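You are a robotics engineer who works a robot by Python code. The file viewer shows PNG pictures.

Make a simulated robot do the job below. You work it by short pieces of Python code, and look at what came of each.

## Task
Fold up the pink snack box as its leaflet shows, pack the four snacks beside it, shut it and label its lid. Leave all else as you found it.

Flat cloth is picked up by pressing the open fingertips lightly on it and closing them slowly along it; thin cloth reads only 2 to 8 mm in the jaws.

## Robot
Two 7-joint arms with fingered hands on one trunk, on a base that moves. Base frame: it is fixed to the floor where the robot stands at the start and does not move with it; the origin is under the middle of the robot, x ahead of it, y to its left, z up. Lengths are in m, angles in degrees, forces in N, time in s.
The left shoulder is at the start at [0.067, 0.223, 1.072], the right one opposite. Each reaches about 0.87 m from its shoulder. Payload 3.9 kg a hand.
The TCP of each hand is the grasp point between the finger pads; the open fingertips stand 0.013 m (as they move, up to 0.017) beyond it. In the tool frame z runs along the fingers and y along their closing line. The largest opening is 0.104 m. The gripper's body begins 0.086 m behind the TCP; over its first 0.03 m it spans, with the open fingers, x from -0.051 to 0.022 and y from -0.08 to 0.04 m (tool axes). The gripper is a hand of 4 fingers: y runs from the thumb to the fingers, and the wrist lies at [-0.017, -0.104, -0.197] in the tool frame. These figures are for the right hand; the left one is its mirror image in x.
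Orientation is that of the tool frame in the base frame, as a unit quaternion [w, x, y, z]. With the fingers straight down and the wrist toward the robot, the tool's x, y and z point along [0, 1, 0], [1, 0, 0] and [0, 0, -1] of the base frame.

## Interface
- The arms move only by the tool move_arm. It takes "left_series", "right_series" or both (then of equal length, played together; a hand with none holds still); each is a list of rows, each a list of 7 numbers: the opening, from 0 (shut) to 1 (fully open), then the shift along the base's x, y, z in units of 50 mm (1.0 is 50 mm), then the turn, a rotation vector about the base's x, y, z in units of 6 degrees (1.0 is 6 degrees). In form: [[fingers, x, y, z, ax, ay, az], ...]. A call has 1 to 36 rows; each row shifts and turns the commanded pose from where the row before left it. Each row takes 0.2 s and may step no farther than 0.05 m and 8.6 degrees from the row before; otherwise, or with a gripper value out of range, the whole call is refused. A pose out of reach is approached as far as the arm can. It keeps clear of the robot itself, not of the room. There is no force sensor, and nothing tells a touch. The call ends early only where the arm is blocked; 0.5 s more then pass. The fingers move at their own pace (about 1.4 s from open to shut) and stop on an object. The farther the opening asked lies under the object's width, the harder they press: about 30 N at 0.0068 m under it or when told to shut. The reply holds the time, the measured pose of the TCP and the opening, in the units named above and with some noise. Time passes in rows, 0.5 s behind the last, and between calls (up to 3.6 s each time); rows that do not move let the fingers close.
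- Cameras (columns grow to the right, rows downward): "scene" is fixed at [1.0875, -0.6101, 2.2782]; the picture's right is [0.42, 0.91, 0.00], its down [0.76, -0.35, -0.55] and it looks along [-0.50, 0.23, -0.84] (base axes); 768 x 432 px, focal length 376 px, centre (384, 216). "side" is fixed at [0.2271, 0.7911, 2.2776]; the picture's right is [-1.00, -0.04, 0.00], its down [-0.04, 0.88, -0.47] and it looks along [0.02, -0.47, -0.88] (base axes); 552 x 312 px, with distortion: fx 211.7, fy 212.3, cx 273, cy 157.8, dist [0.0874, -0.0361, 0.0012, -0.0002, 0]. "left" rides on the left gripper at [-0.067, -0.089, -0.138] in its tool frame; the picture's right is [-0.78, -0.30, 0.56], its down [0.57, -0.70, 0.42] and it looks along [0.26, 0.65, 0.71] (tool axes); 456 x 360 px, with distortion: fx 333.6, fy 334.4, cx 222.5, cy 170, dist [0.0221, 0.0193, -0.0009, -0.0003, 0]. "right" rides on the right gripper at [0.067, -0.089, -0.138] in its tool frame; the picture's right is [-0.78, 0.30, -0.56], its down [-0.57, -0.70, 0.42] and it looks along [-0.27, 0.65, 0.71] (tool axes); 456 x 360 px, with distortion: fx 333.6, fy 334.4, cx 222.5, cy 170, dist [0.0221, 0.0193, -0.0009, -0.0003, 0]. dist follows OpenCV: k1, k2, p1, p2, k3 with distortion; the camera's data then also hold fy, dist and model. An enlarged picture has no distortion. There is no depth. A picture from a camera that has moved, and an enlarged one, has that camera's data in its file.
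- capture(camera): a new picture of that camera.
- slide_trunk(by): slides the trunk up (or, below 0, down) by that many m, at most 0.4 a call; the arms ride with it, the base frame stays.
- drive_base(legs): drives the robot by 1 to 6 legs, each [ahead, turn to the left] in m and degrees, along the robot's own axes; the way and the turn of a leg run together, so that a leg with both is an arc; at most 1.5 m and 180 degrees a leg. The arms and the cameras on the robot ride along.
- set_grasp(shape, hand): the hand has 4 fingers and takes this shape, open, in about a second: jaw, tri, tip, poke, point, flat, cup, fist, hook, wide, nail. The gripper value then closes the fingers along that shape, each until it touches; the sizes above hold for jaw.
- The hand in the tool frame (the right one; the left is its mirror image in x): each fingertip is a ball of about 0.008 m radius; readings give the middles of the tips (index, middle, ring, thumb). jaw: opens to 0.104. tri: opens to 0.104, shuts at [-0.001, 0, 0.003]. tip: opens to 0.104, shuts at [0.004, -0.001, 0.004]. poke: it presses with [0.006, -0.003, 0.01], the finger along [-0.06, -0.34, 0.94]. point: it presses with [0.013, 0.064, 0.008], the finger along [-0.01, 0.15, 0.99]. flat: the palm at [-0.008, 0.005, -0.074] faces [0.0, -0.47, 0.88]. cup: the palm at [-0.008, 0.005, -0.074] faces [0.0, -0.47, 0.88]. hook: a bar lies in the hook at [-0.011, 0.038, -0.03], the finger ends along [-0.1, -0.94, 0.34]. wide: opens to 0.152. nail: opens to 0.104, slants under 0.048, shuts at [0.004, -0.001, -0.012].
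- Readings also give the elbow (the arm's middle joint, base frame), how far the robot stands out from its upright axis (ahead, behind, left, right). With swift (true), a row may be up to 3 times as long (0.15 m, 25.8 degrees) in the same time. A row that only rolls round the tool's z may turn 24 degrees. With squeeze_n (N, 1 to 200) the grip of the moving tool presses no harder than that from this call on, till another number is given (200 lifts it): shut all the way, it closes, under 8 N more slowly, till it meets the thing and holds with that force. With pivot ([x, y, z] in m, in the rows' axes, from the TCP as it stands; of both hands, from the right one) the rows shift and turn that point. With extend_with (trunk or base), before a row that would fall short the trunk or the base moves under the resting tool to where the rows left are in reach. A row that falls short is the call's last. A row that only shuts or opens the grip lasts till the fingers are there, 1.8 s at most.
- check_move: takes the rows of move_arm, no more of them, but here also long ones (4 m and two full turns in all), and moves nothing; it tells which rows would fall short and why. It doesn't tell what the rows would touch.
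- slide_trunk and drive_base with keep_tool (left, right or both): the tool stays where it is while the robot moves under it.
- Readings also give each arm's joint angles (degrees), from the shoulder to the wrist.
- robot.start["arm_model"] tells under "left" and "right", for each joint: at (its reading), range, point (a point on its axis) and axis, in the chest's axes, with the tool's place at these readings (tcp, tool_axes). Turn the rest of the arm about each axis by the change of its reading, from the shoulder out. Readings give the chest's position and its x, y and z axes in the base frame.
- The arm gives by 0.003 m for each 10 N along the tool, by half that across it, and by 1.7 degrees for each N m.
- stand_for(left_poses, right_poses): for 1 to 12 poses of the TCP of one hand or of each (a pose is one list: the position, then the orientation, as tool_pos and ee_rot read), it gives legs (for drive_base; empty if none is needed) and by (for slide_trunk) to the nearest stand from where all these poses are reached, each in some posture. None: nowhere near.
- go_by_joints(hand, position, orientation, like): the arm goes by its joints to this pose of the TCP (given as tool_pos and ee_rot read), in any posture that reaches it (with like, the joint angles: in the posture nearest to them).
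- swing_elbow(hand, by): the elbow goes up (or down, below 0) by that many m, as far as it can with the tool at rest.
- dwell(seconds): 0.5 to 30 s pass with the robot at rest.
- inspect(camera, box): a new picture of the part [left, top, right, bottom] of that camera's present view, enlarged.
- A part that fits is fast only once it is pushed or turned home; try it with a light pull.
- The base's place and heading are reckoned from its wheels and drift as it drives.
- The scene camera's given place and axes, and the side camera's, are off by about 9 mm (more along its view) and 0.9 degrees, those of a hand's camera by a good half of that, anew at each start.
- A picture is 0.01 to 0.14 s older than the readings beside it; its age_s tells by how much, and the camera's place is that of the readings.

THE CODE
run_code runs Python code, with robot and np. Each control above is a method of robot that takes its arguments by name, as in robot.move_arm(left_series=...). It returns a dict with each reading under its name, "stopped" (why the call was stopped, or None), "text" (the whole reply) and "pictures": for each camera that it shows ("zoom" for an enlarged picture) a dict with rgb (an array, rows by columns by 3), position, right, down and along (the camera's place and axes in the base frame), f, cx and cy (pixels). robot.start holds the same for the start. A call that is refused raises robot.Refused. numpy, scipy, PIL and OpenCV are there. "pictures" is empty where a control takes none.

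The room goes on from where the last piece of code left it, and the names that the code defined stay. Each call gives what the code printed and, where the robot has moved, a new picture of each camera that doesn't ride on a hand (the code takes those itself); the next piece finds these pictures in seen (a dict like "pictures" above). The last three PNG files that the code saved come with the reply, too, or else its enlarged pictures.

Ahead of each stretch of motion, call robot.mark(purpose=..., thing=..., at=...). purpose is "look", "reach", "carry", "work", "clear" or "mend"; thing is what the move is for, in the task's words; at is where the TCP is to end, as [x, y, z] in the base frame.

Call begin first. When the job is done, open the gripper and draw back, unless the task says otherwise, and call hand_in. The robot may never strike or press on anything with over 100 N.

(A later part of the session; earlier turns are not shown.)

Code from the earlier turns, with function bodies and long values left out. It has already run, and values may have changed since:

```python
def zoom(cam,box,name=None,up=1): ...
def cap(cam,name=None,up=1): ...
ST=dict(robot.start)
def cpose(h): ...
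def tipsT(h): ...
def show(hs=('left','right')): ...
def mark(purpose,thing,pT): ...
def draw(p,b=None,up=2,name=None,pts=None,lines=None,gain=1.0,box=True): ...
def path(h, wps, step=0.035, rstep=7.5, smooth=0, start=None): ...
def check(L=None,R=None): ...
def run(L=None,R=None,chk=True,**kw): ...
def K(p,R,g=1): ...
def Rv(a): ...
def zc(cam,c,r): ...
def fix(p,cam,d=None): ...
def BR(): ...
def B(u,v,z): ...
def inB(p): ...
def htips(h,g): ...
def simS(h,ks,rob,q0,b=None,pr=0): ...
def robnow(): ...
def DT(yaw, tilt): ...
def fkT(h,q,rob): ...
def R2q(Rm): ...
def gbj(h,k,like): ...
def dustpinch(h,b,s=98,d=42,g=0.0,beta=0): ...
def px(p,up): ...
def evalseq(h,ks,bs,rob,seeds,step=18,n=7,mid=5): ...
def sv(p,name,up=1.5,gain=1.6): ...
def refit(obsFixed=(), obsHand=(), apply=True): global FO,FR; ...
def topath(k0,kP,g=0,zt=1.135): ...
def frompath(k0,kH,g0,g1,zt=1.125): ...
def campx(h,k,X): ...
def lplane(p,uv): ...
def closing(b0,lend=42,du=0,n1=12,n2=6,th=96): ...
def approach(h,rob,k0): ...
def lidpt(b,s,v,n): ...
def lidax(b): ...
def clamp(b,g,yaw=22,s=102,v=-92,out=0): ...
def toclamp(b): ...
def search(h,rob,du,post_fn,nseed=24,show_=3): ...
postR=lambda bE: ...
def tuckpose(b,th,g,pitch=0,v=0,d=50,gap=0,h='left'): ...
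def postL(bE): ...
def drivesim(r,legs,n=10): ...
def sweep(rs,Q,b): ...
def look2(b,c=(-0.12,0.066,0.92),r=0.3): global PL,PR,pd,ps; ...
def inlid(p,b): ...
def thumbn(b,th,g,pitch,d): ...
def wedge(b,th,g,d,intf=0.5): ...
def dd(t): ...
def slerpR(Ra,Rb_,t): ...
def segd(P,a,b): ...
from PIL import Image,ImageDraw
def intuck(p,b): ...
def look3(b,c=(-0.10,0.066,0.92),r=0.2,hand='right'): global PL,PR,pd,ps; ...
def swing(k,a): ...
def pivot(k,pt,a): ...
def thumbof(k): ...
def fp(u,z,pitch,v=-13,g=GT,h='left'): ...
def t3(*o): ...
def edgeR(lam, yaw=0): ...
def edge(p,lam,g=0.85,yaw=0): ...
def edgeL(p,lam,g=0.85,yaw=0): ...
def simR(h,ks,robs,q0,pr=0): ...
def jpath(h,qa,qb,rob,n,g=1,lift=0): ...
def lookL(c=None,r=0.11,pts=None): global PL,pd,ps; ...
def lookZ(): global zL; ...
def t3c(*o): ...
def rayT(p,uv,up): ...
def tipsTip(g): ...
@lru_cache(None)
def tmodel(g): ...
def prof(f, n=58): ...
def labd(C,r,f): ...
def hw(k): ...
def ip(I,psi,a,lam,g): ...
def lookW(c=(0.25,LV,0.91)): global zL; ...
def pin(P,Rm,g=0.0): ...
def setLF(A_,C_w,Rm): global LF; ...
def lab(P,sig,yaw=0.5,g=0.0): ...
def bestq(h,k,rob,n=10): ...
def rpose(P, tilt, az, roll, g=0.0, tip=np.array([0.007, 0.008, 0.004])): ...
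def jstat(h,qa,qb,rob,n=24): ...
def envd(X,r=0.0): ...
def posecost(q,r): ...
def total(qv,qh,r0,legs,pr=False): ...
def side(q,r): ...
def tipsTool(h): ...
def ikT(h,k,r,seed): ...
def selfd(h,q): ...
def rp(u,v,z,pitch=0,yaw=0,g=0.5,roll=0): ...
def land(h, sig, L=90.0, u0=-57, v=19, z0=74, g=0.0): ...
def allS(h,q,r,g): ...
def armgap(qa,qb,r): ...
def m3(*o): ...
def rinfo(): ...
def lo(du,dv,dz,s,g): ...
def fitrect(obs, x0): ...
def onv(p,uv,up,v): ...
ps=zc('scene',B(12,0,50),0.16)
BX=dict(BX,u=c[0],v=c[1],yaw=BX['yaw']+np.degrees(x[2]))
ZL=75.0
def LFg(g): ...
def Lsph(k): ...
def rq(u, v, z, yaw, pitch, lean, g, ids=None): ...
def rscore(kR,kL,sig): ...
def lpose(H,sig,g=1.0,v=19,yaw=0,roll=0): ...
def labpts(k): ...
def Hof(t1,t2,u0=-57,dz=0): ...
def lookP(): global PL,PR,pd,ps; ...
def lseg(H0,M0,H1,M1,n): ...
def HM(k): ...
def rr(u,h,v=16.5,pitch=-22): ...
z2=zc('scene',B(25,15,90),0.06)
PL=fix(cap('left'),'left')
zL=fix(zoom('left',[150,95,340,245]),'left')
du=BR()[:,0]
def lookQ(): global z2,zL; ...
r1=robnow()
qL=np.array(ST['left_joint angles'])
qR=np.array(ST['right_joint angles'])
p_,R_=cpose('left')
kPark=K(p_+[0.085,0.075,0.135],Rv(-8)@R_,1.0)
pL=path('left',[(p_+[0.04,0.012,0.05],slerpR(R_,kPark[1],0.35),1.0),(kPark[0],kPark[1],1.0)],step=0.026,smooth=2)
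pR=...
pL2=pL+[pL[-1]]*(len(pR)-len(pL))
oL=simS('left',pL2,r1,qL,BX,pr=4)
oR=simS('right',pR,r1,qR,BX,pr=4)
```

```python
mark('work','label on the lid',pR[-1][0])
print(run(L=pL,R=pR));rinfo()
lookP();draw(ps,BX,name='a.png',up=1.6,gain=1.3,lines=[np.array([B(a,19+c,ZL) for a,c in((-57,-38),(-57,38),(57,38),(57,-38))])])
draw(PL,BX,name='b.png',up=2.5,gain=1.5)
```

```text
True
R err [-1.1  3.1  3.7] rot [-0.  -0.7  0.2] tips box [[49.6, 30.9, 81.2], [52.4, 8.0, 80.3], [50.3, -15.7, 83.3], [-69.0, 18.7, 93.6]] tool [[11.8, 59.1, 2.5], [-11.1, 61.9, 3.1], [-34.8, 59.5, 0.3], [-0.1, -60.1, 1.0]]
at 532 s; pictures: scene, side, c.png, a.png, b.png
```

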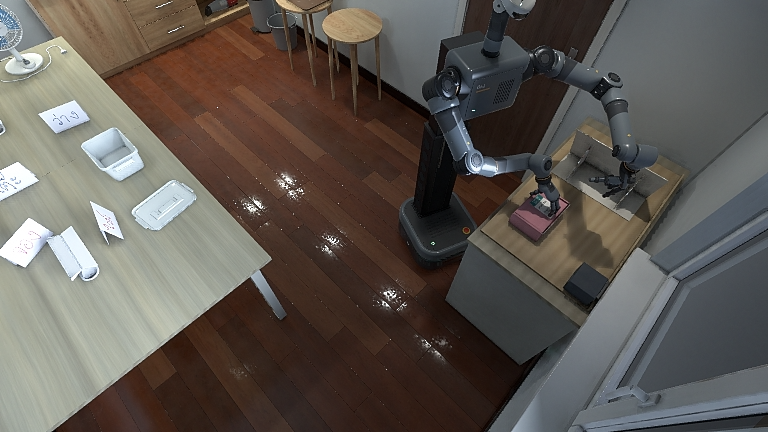

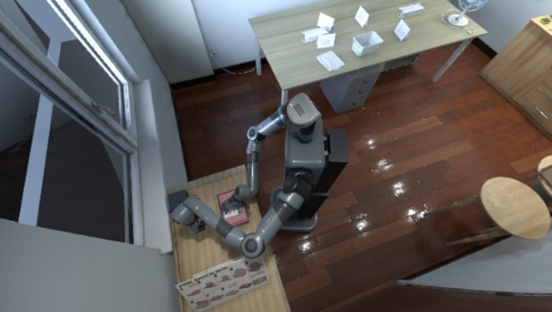

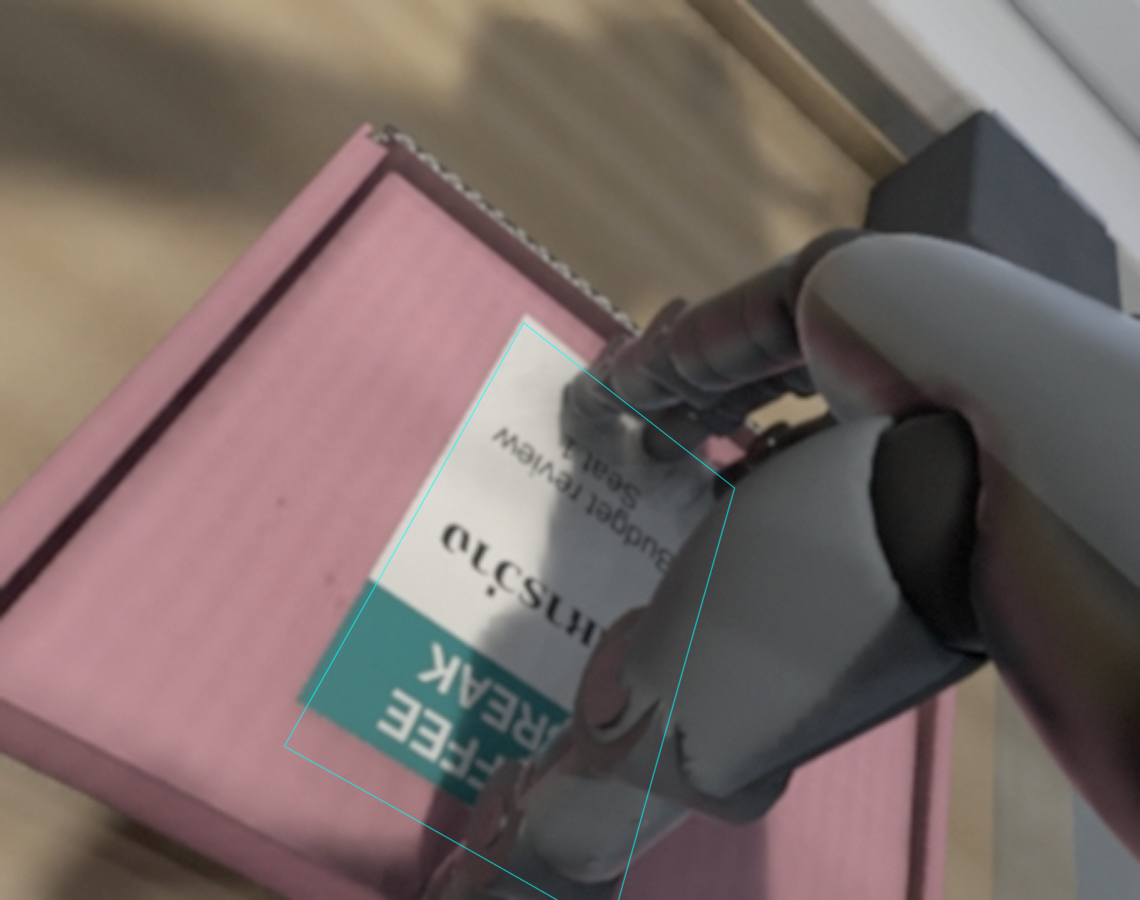

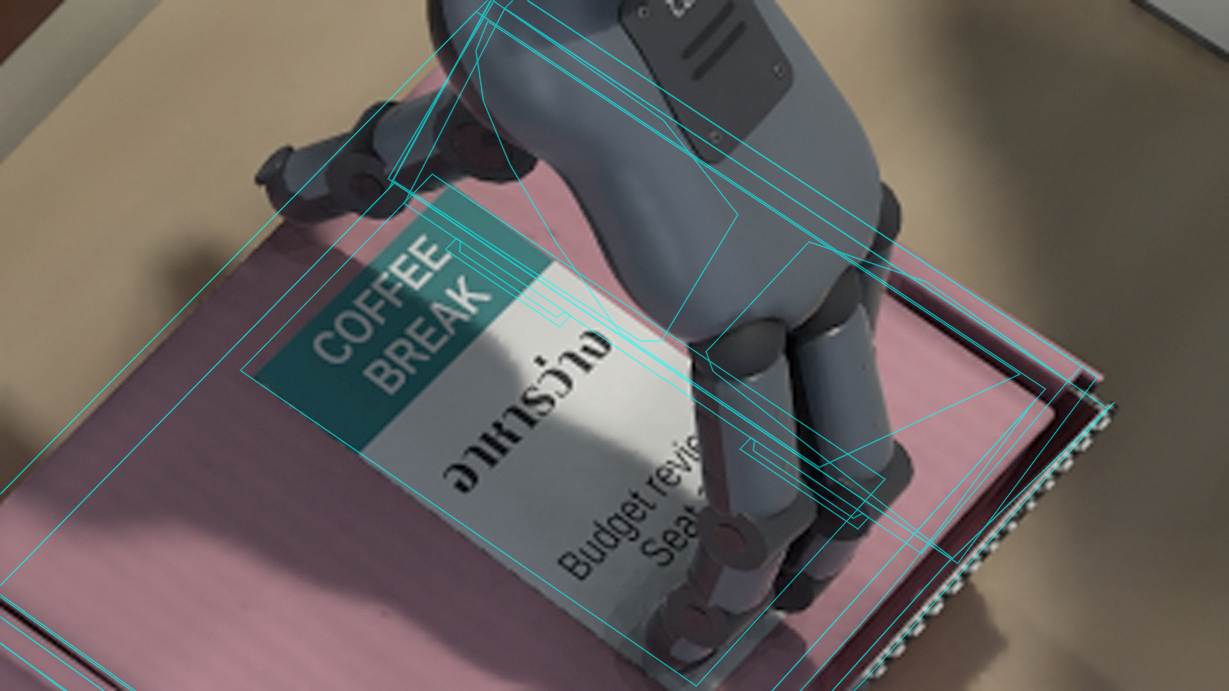

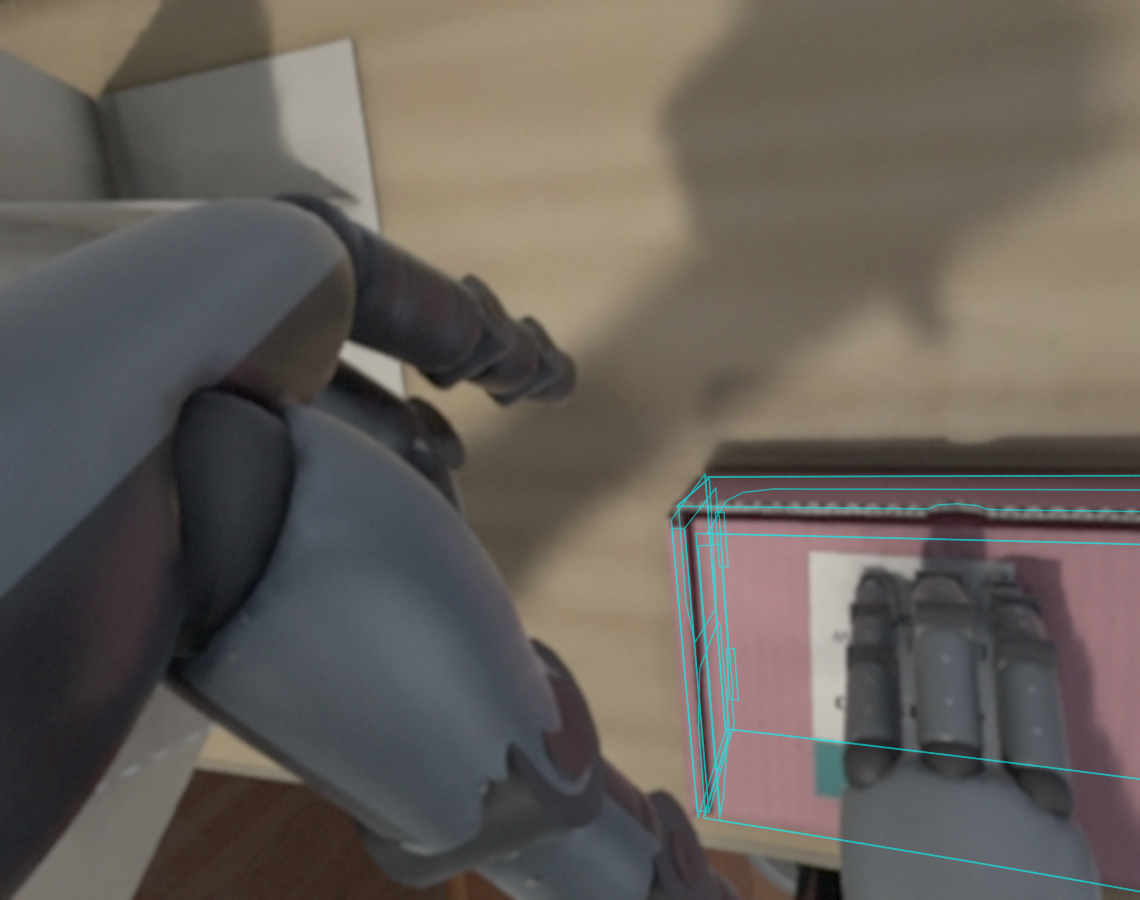

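```python
pts=[(50,23,-7.3),(45,30,-7.2),(34,33,-7.1),(20,33,-7),(5,33,-7),(-10,33,-6.8),(-24,33,-6.7),(-36,32,-6.6),(-43,27,-6.5),(-45,18,-6.5),(-44,9,-6.5),(-38,3,-6.6),(-26,1,-6.7),(-12,1,-6.8),(3,1,-7),(18,1,-7.1),(32,1,-7.3),(44,1,-7.4),(51,1,-7.4)]
pR=[rr(u,h,v=v,pitch=6) for u,v,h in pts]
mark('work','label on the lid',pR[-1][0])
print(run(R=pR));rinfo()
lookP()
```

```text
True
R err [-0.2  3.2  2.7] rot [-0.1 -0.6  0.2] tips box [[50.5, 15.6, 80.2], [52.0, -7.2, 78.2], [51.2, -31.0, 82.4], [-68.0, 3.3, 92.8]] tool [[11.8, 59.1, 2.5], [-11.0, 60.8, 4.3], [-34.8, 59.5, 0.3], [-0.1, -60.1, 1.0]]
at 536 s; pictures: scene, side, a.png, b.png, c.png
```

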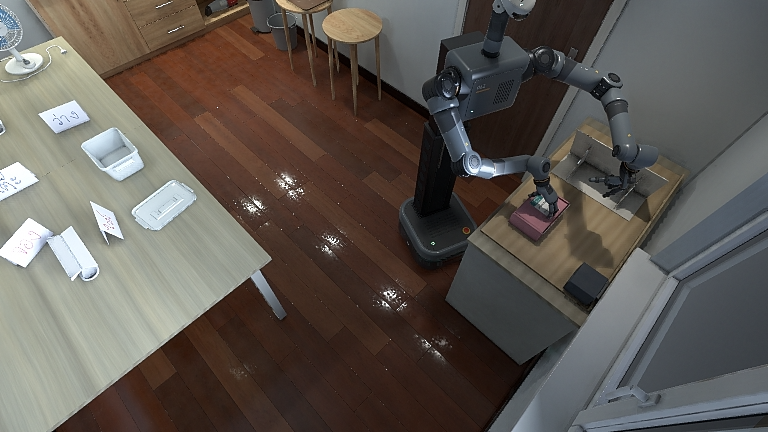

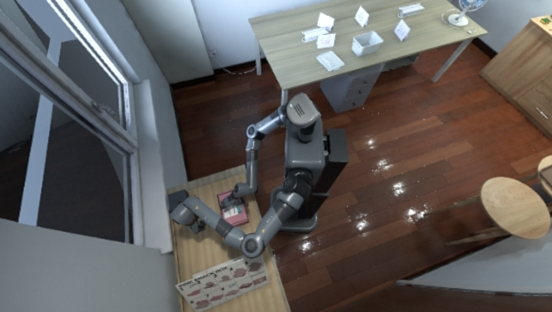

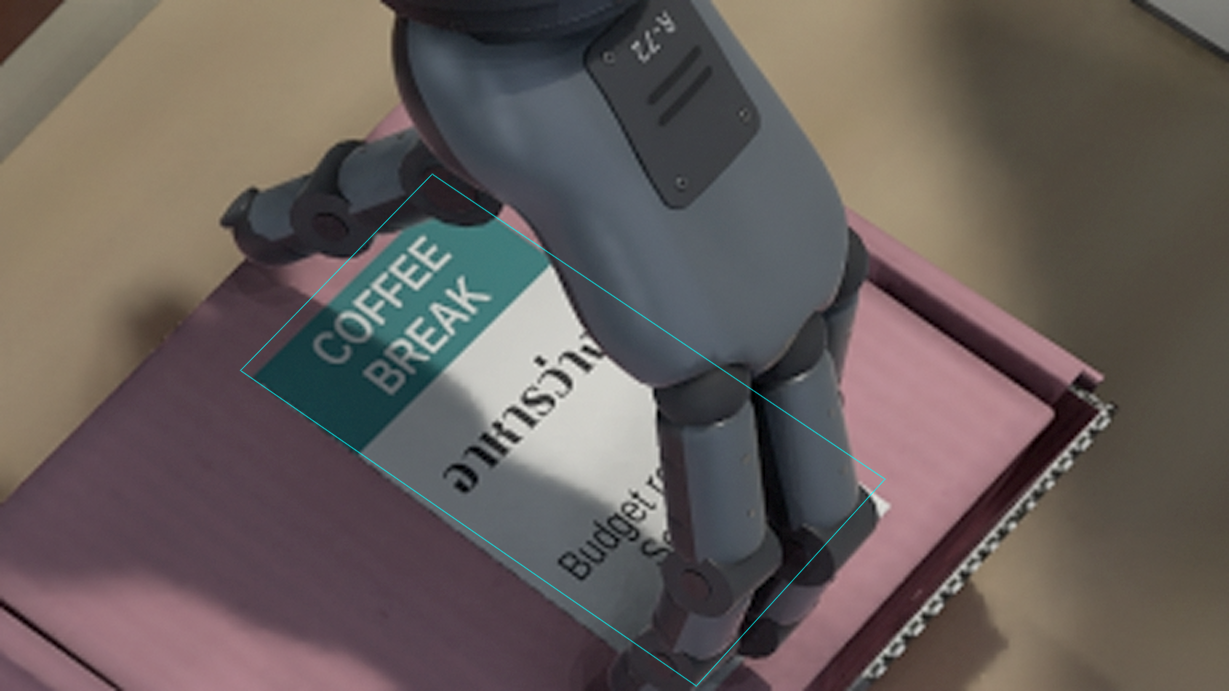

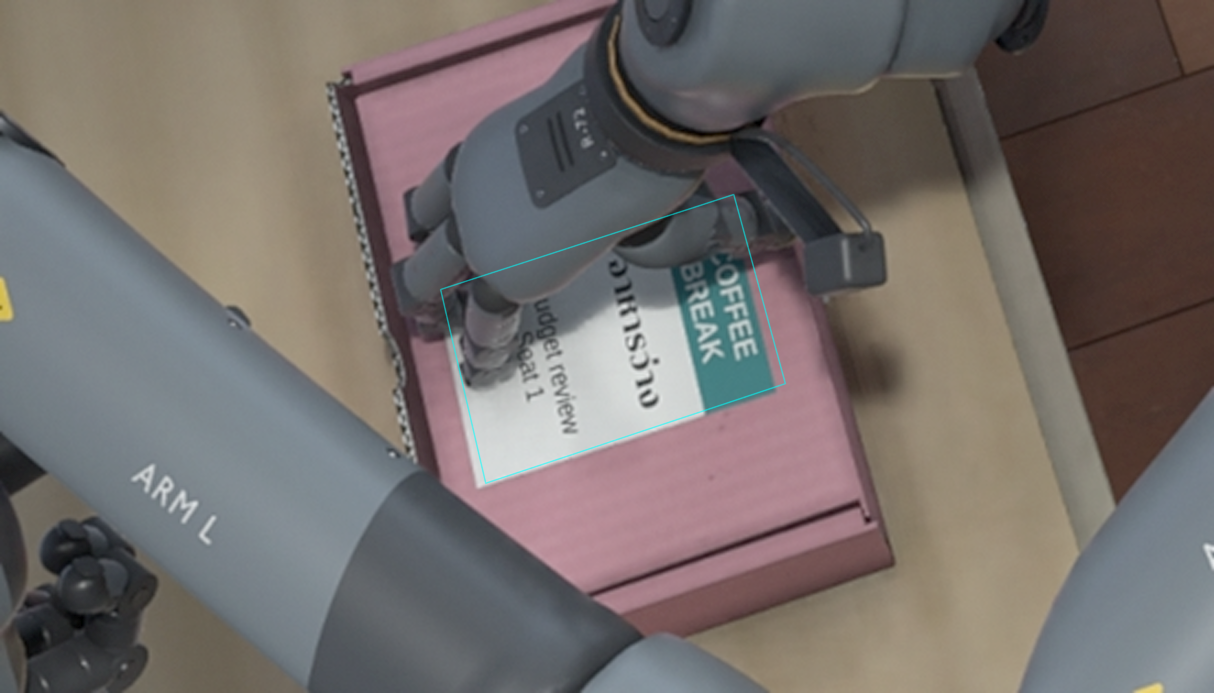

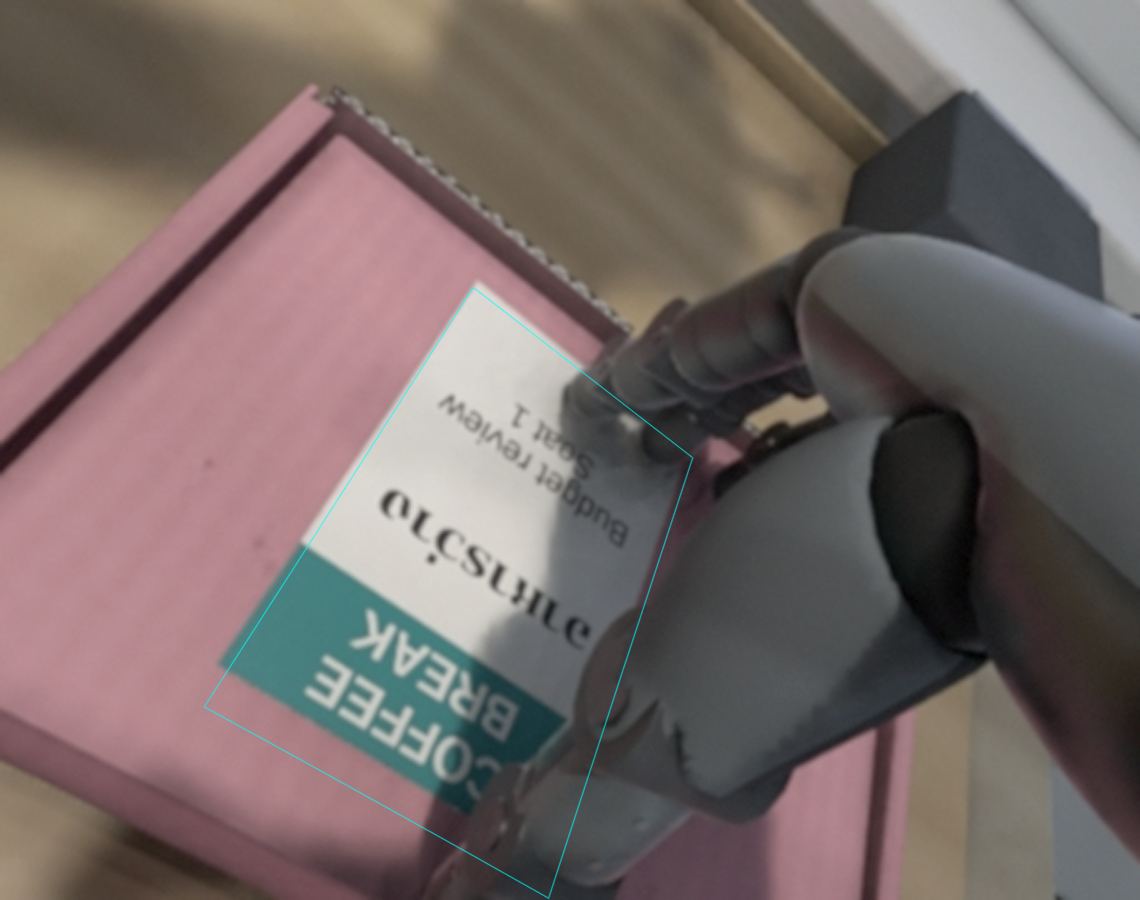

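```python
p_,R_=cpose('right');kEnd=K(p_+[-0.10,-0.12,0.15],R_,1.0)
pR=[K(p_+[0,0,0.008],R_,1.0),K(p_+[-0.001,-0.001,0.024],R_,1.0)];pR+=path('right',[(p_+[-0.02,-0.025,0.075],R_,1.0),(kEnd[0],R_,1.0)],step=0.03,smooth=2,start=pR[-1])
r1=robnow();qR=np.array(ST['right_joint angles']);qL=np.array(ST['left_joint angles']);o=simS('right',pR,r1,qR,BX,pr=4);print([armgap(qL,x[0],r1)[0] for x in o])
mark('clear','pink snack box',kEnd[0])
print(run(R=pR));show()
ps=zc('scene',B(0,0,50),0.17);pd=zc('side',B(0,0,50),0.16);PR=fix(cap('right'),'right');PL=fix(cap('left'),'left')
sv(ps,'a.png',1.8,1.4);sv(pd,'b.png',2.4,1.3);sv(PR,'c.png',2.5,1.4)
```

```text
0 [-0.13  0.07  0.91] [ 53   7 -91  81  20 -65  82] e0.000 m30 180 lid/fore [-0.4  -0.23  1.2 ]
4 [-0.17  0.02  0.99] [ 54  22 -86 106  23 -76  81] e0.000 m37 265 lid/fore [-0.41 -0.3   1.22]
8 [-0.23 -0.05  1.05] [ 52  42 -82 131  24 -82  80] e0.000 m12 340 lid/fore [-0.47 -0.38  1.25]
[133, 125, 126, 134, 150, 171, 193, 216, 239]
True
t 538.8 stopped None robot [0.0578, 0.2532, -0.2] chest [0.0549, 0.2526, 1.3788]
left tip p [0.0105 0.1428 1.0882] err mm [ 1.2 -0.9 -2.4] rot err [-0.  -0.2 -0. ] w 0.104 q [47.8, 64.9, -48.2, 92.7, 80.4, -98.4, 87.7] elb [-0.21  0.38  1.32]
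   tips [[49.3, 159.6, 1047.1], [30.9, 161.2, 1127.4], [24.1, 177.2, 1138.1], [-26.9, 113.4, 1125.9]]
right jaw p [-0.2307 -0.0533  1.0496] err mm [-1.3  1.6  0.6] rot err [ 0.1 -0.2 -0. ] w 0.0999 q [52.6, 42.6, -83.2, 131.4, 23.9, -81.2, 81.2] elb [-0.46 -0.38  1.26]
   tips [[-172.0, -42.4, 1041.2], [-171.2, -65.0, 1039.5], [-172.0, -89.0, 1043.3], [-290.6, -52.5, 1054.6]]
at 539 s; pictures: scene, side, a.png, b.png, c.png
```

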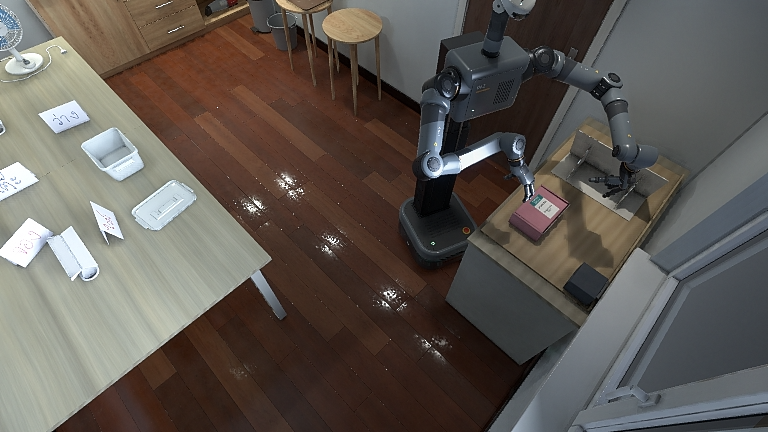

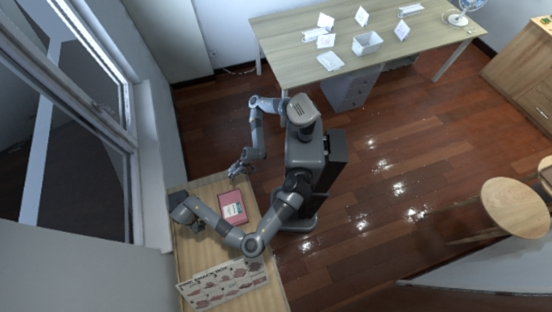

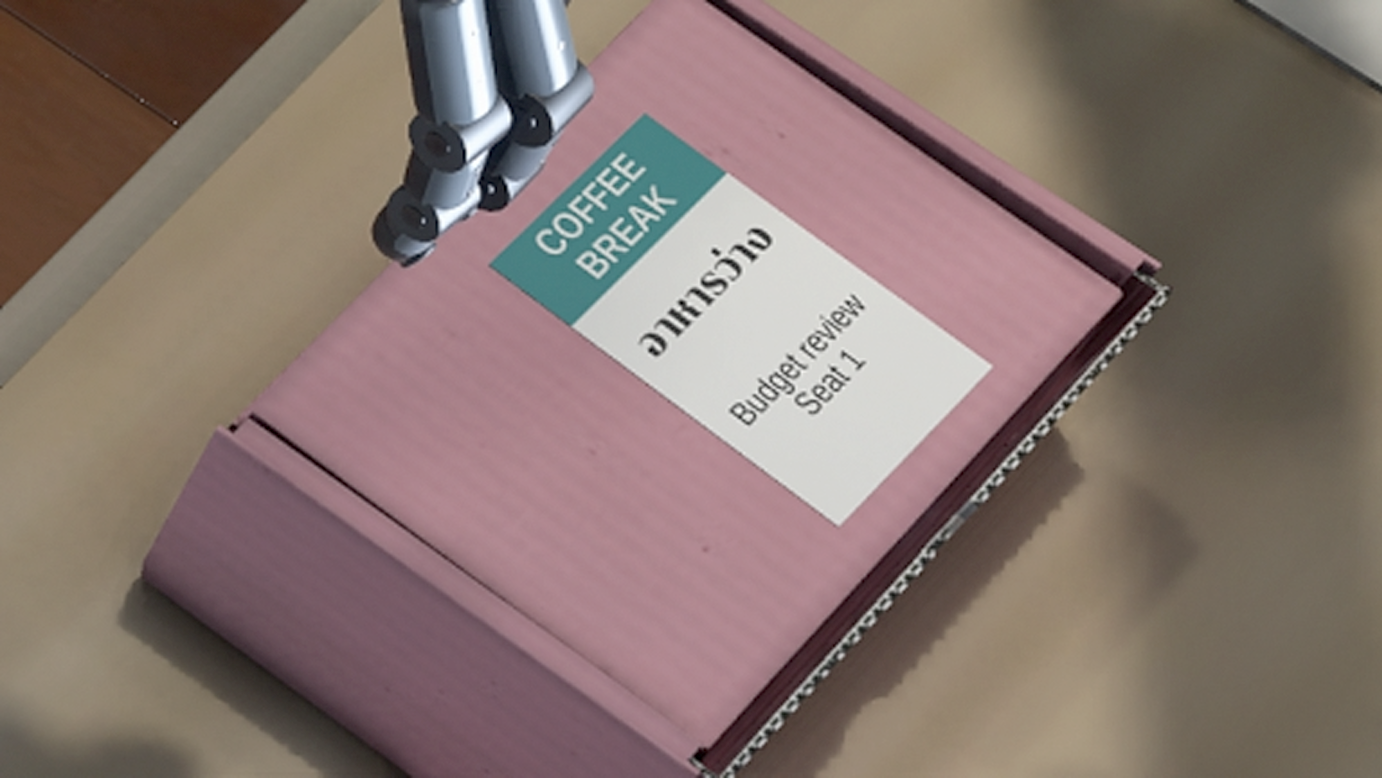

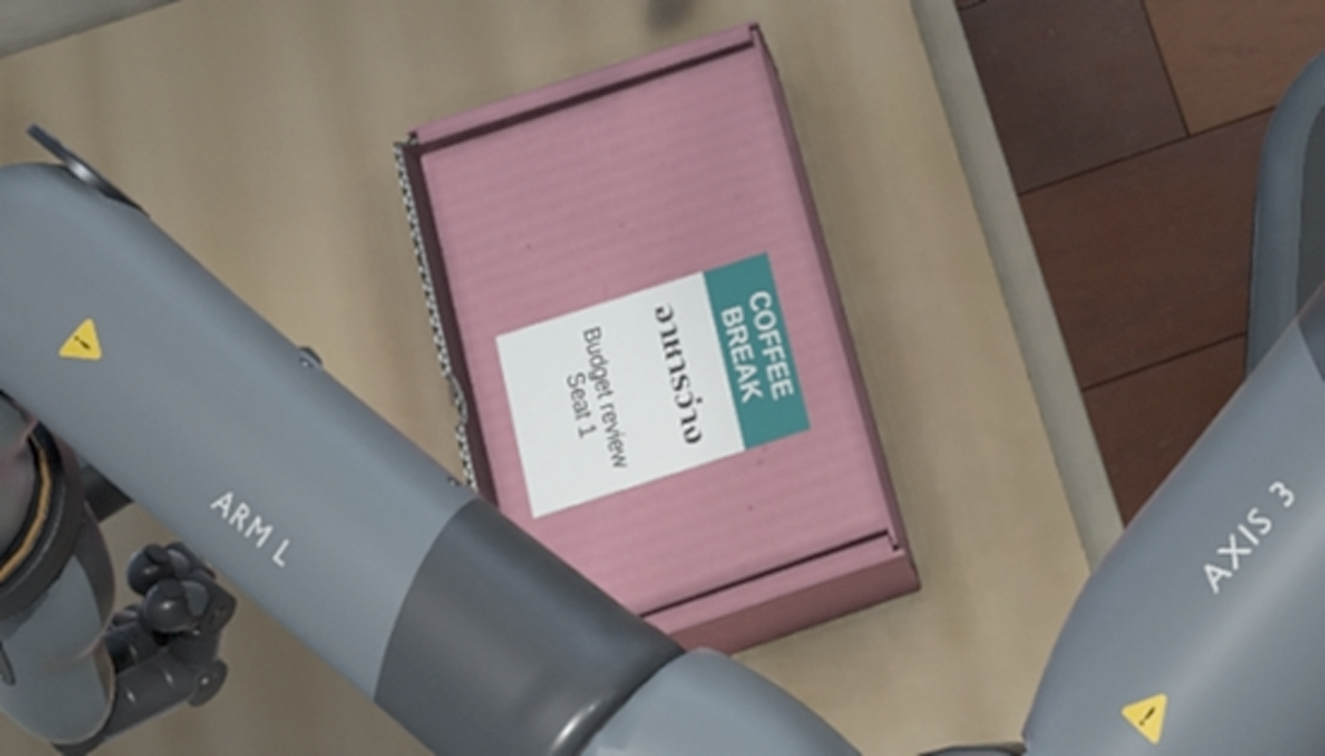

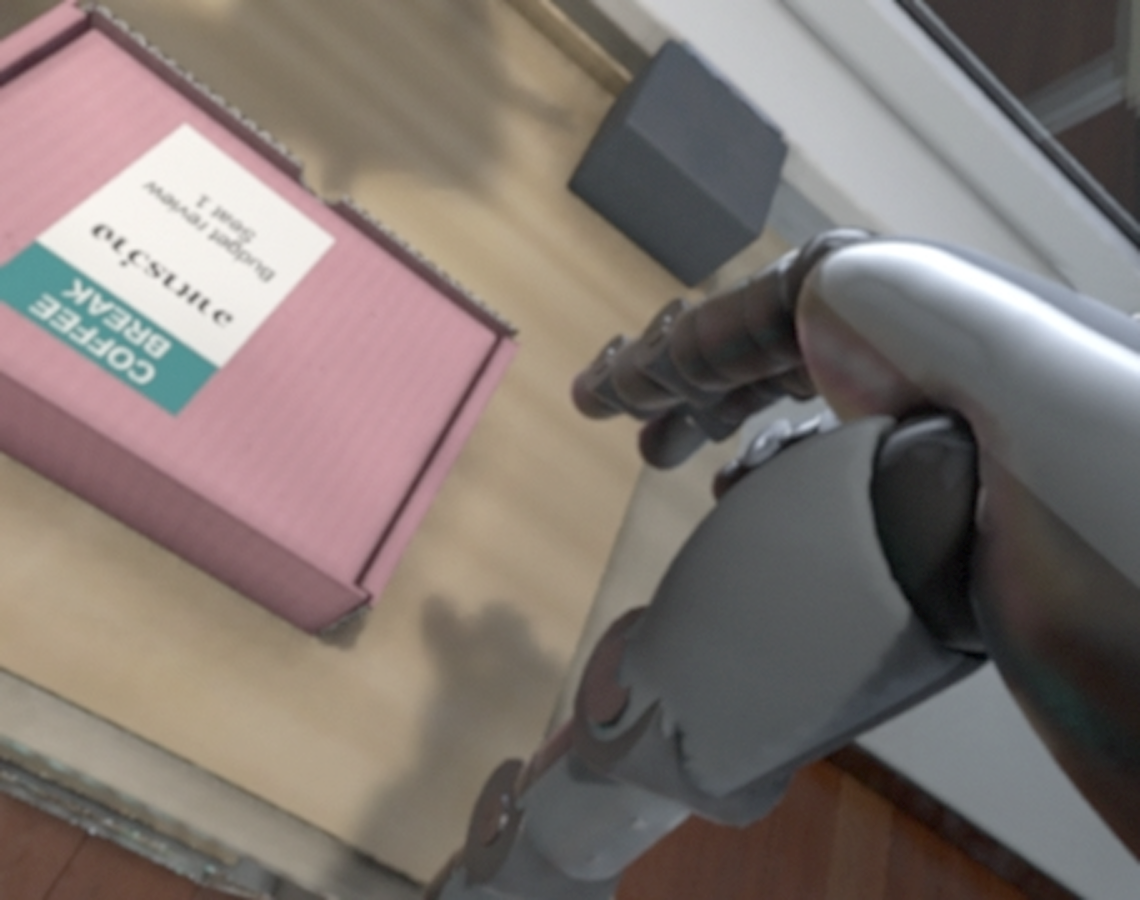

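```python
Lc=[m3((ps,a,1.8),(pd,b,2.4)) for a,b in (((489,264),(767,253)),((647,113),(810,429)),((993,367),(533,518)),((840,527),(496,336)))]
print('label corners',Lc);C_=np.array([c for c,e in Lc]);print('centre',C_.mean(0),'yaw',np.degrees(np.arctan2(*(C_[3]+C_[2]-C_[0]-C_[1])[[1,0]])))
print('lid front -v',m3((ps,(697,748),1.8),(pd,(421,158),2.4)),'hinge -v',m3((ps,(250,415),1.8),(pd,(757,43),2.4)),'front wall -v top',m3((ps,(712,772),1.8),(pd,(399,146),2.4)))
z=zc('side',(-0.16,0.455,0.875),0.055);sv(z,'a.png',2.2,1.0)
s0=robot.start['pictures']
a=cap('scene');b=cap('side')
Image.fromarray(np.vstack([s0['scene']['rgb'],a['rgb']])).resize((1152,1296)).save('b.png')
Image.fromarray(np.vstack([s0['side']['rgb'],b['rgb']])).resize((1104,1248)).save('c.png')
```

```text
label corners [(array([-54.4, -17.1,  73.7]), [0.0, 0.0]), (array([-52.3,  58.6,  74.2]), [0.0002, 0.0002]), (array([61.4, 56.2, 70. ]), [0.0001, 0.0001]), (array([ 59.7, -20. ,  70.4]), [0.0005, 0.0005])]
centre [ 3.6   19.425 72.075] yaw -1.332804462923186
lid front -v (array([  71.8, -105.1,   67.4]), [0.0011, 0.0011]) hinge -v (array([ -72.5, -106.4,   73.4]), [0.0007, 0.0007]) front wall -v top (array([  78.9, -111.7,   71.4]), [0.0011, 0.0011])
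at 539 s; pictures: a.png, b.png, c.png
```

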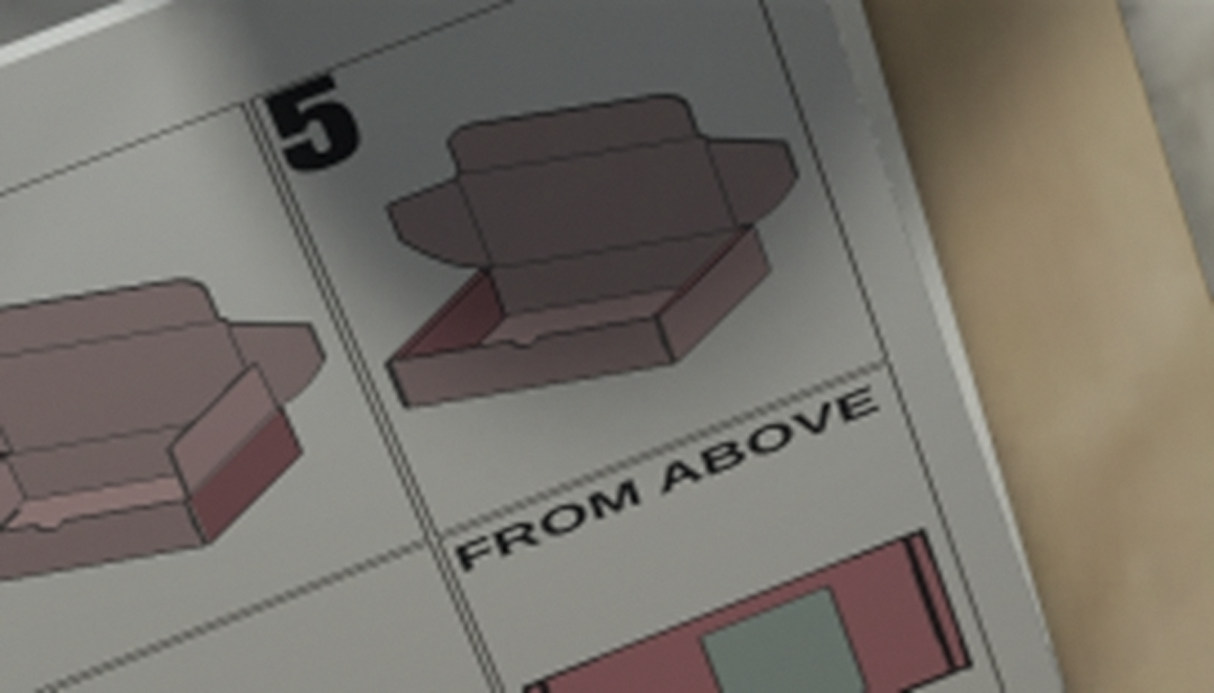

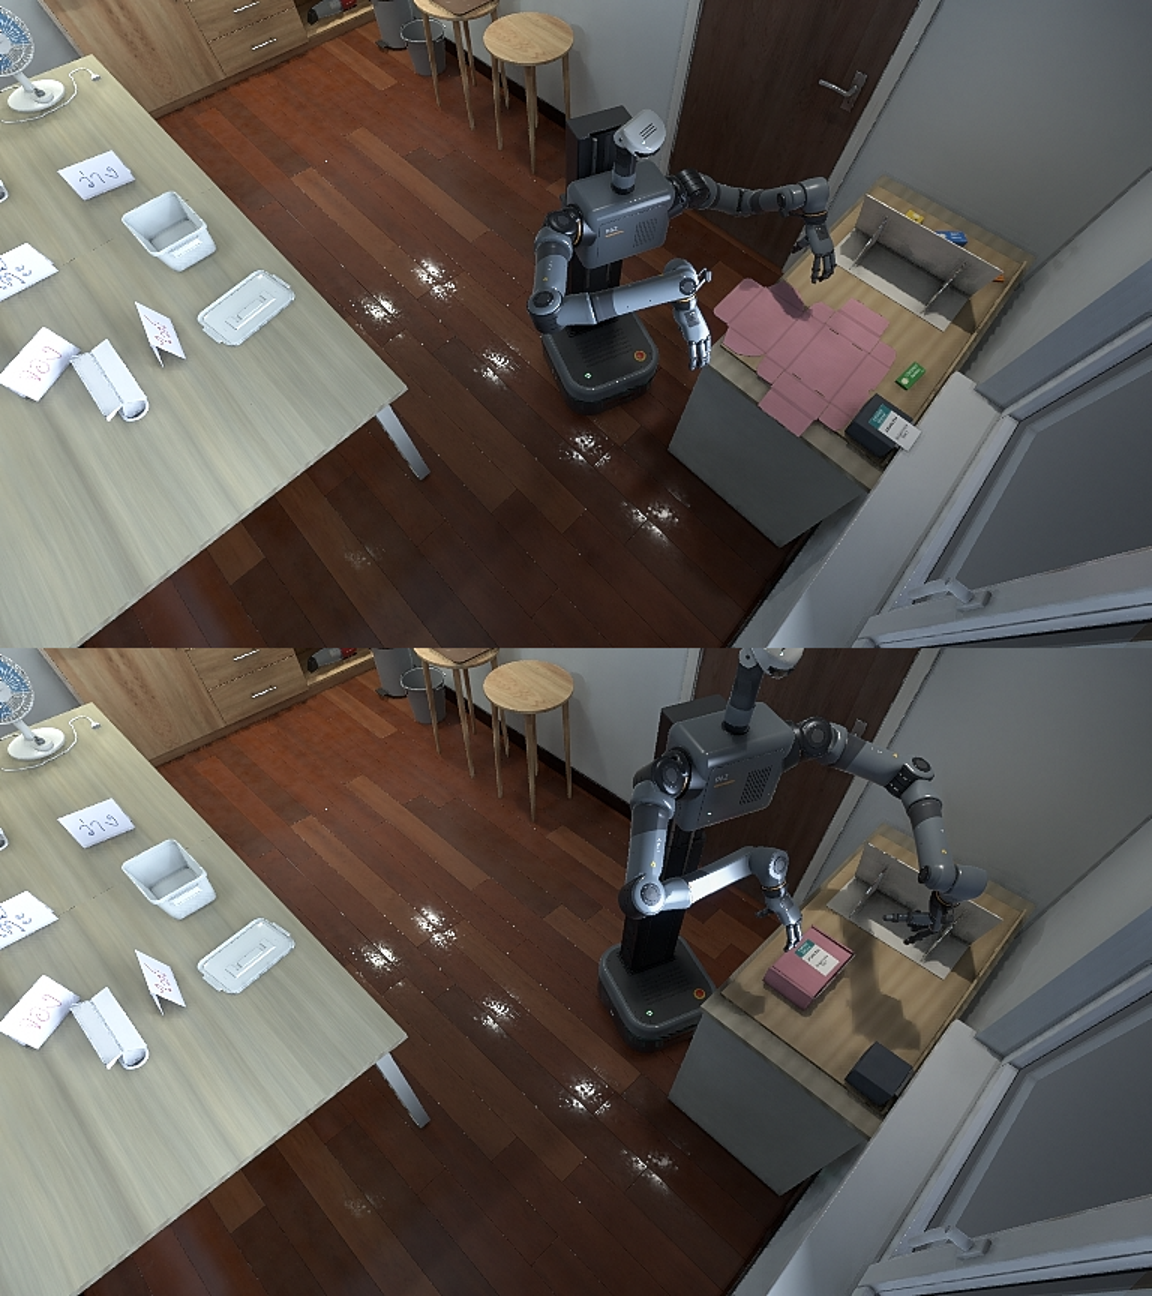

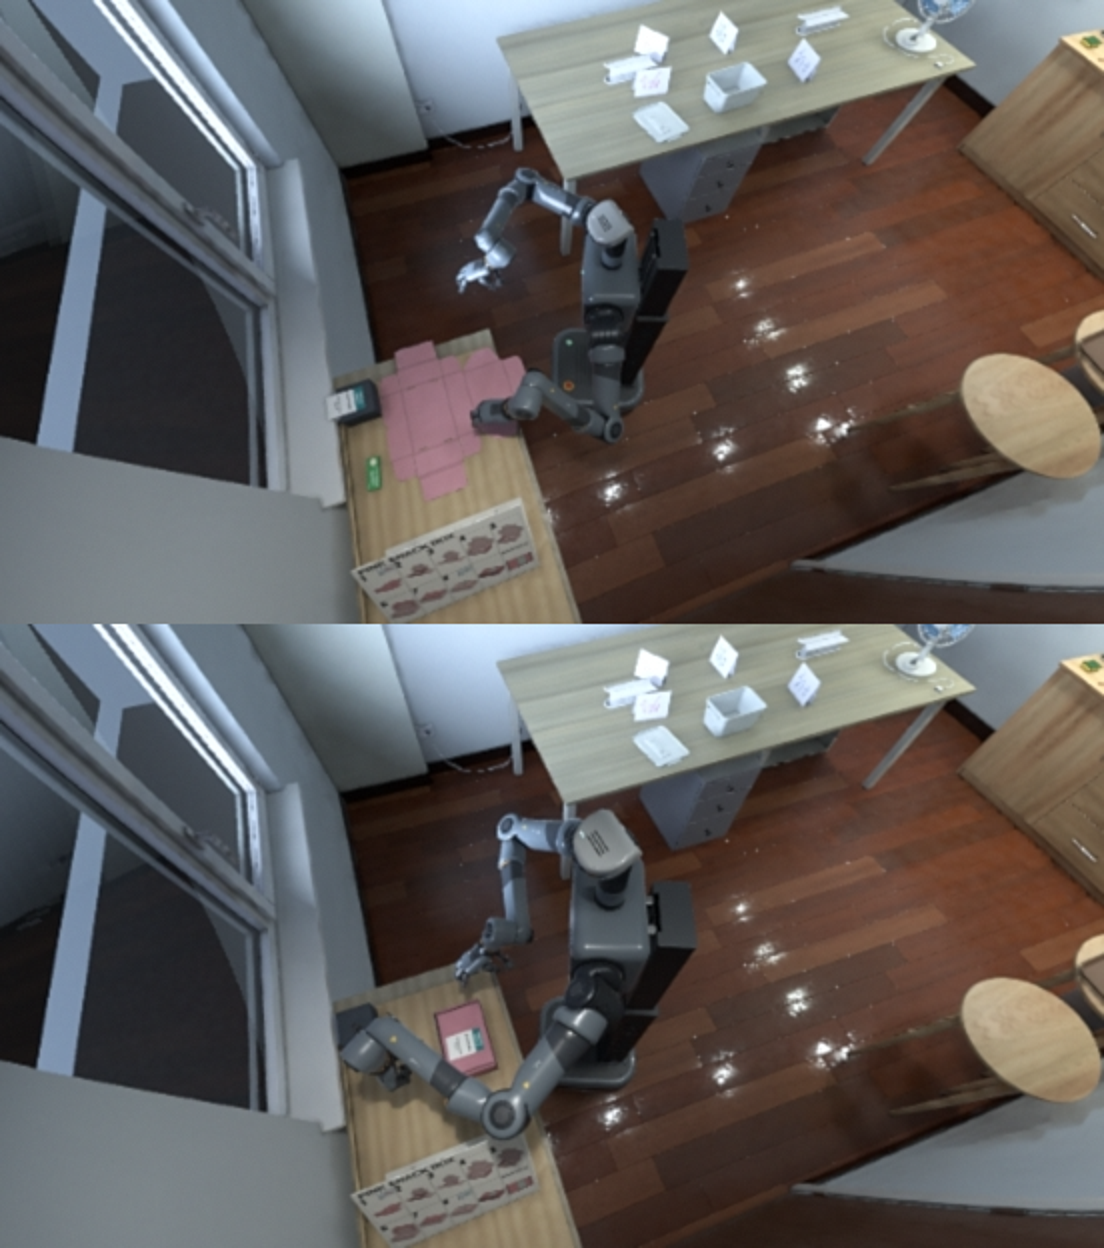

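Request:
hand_in()

```text
Handed in.
```

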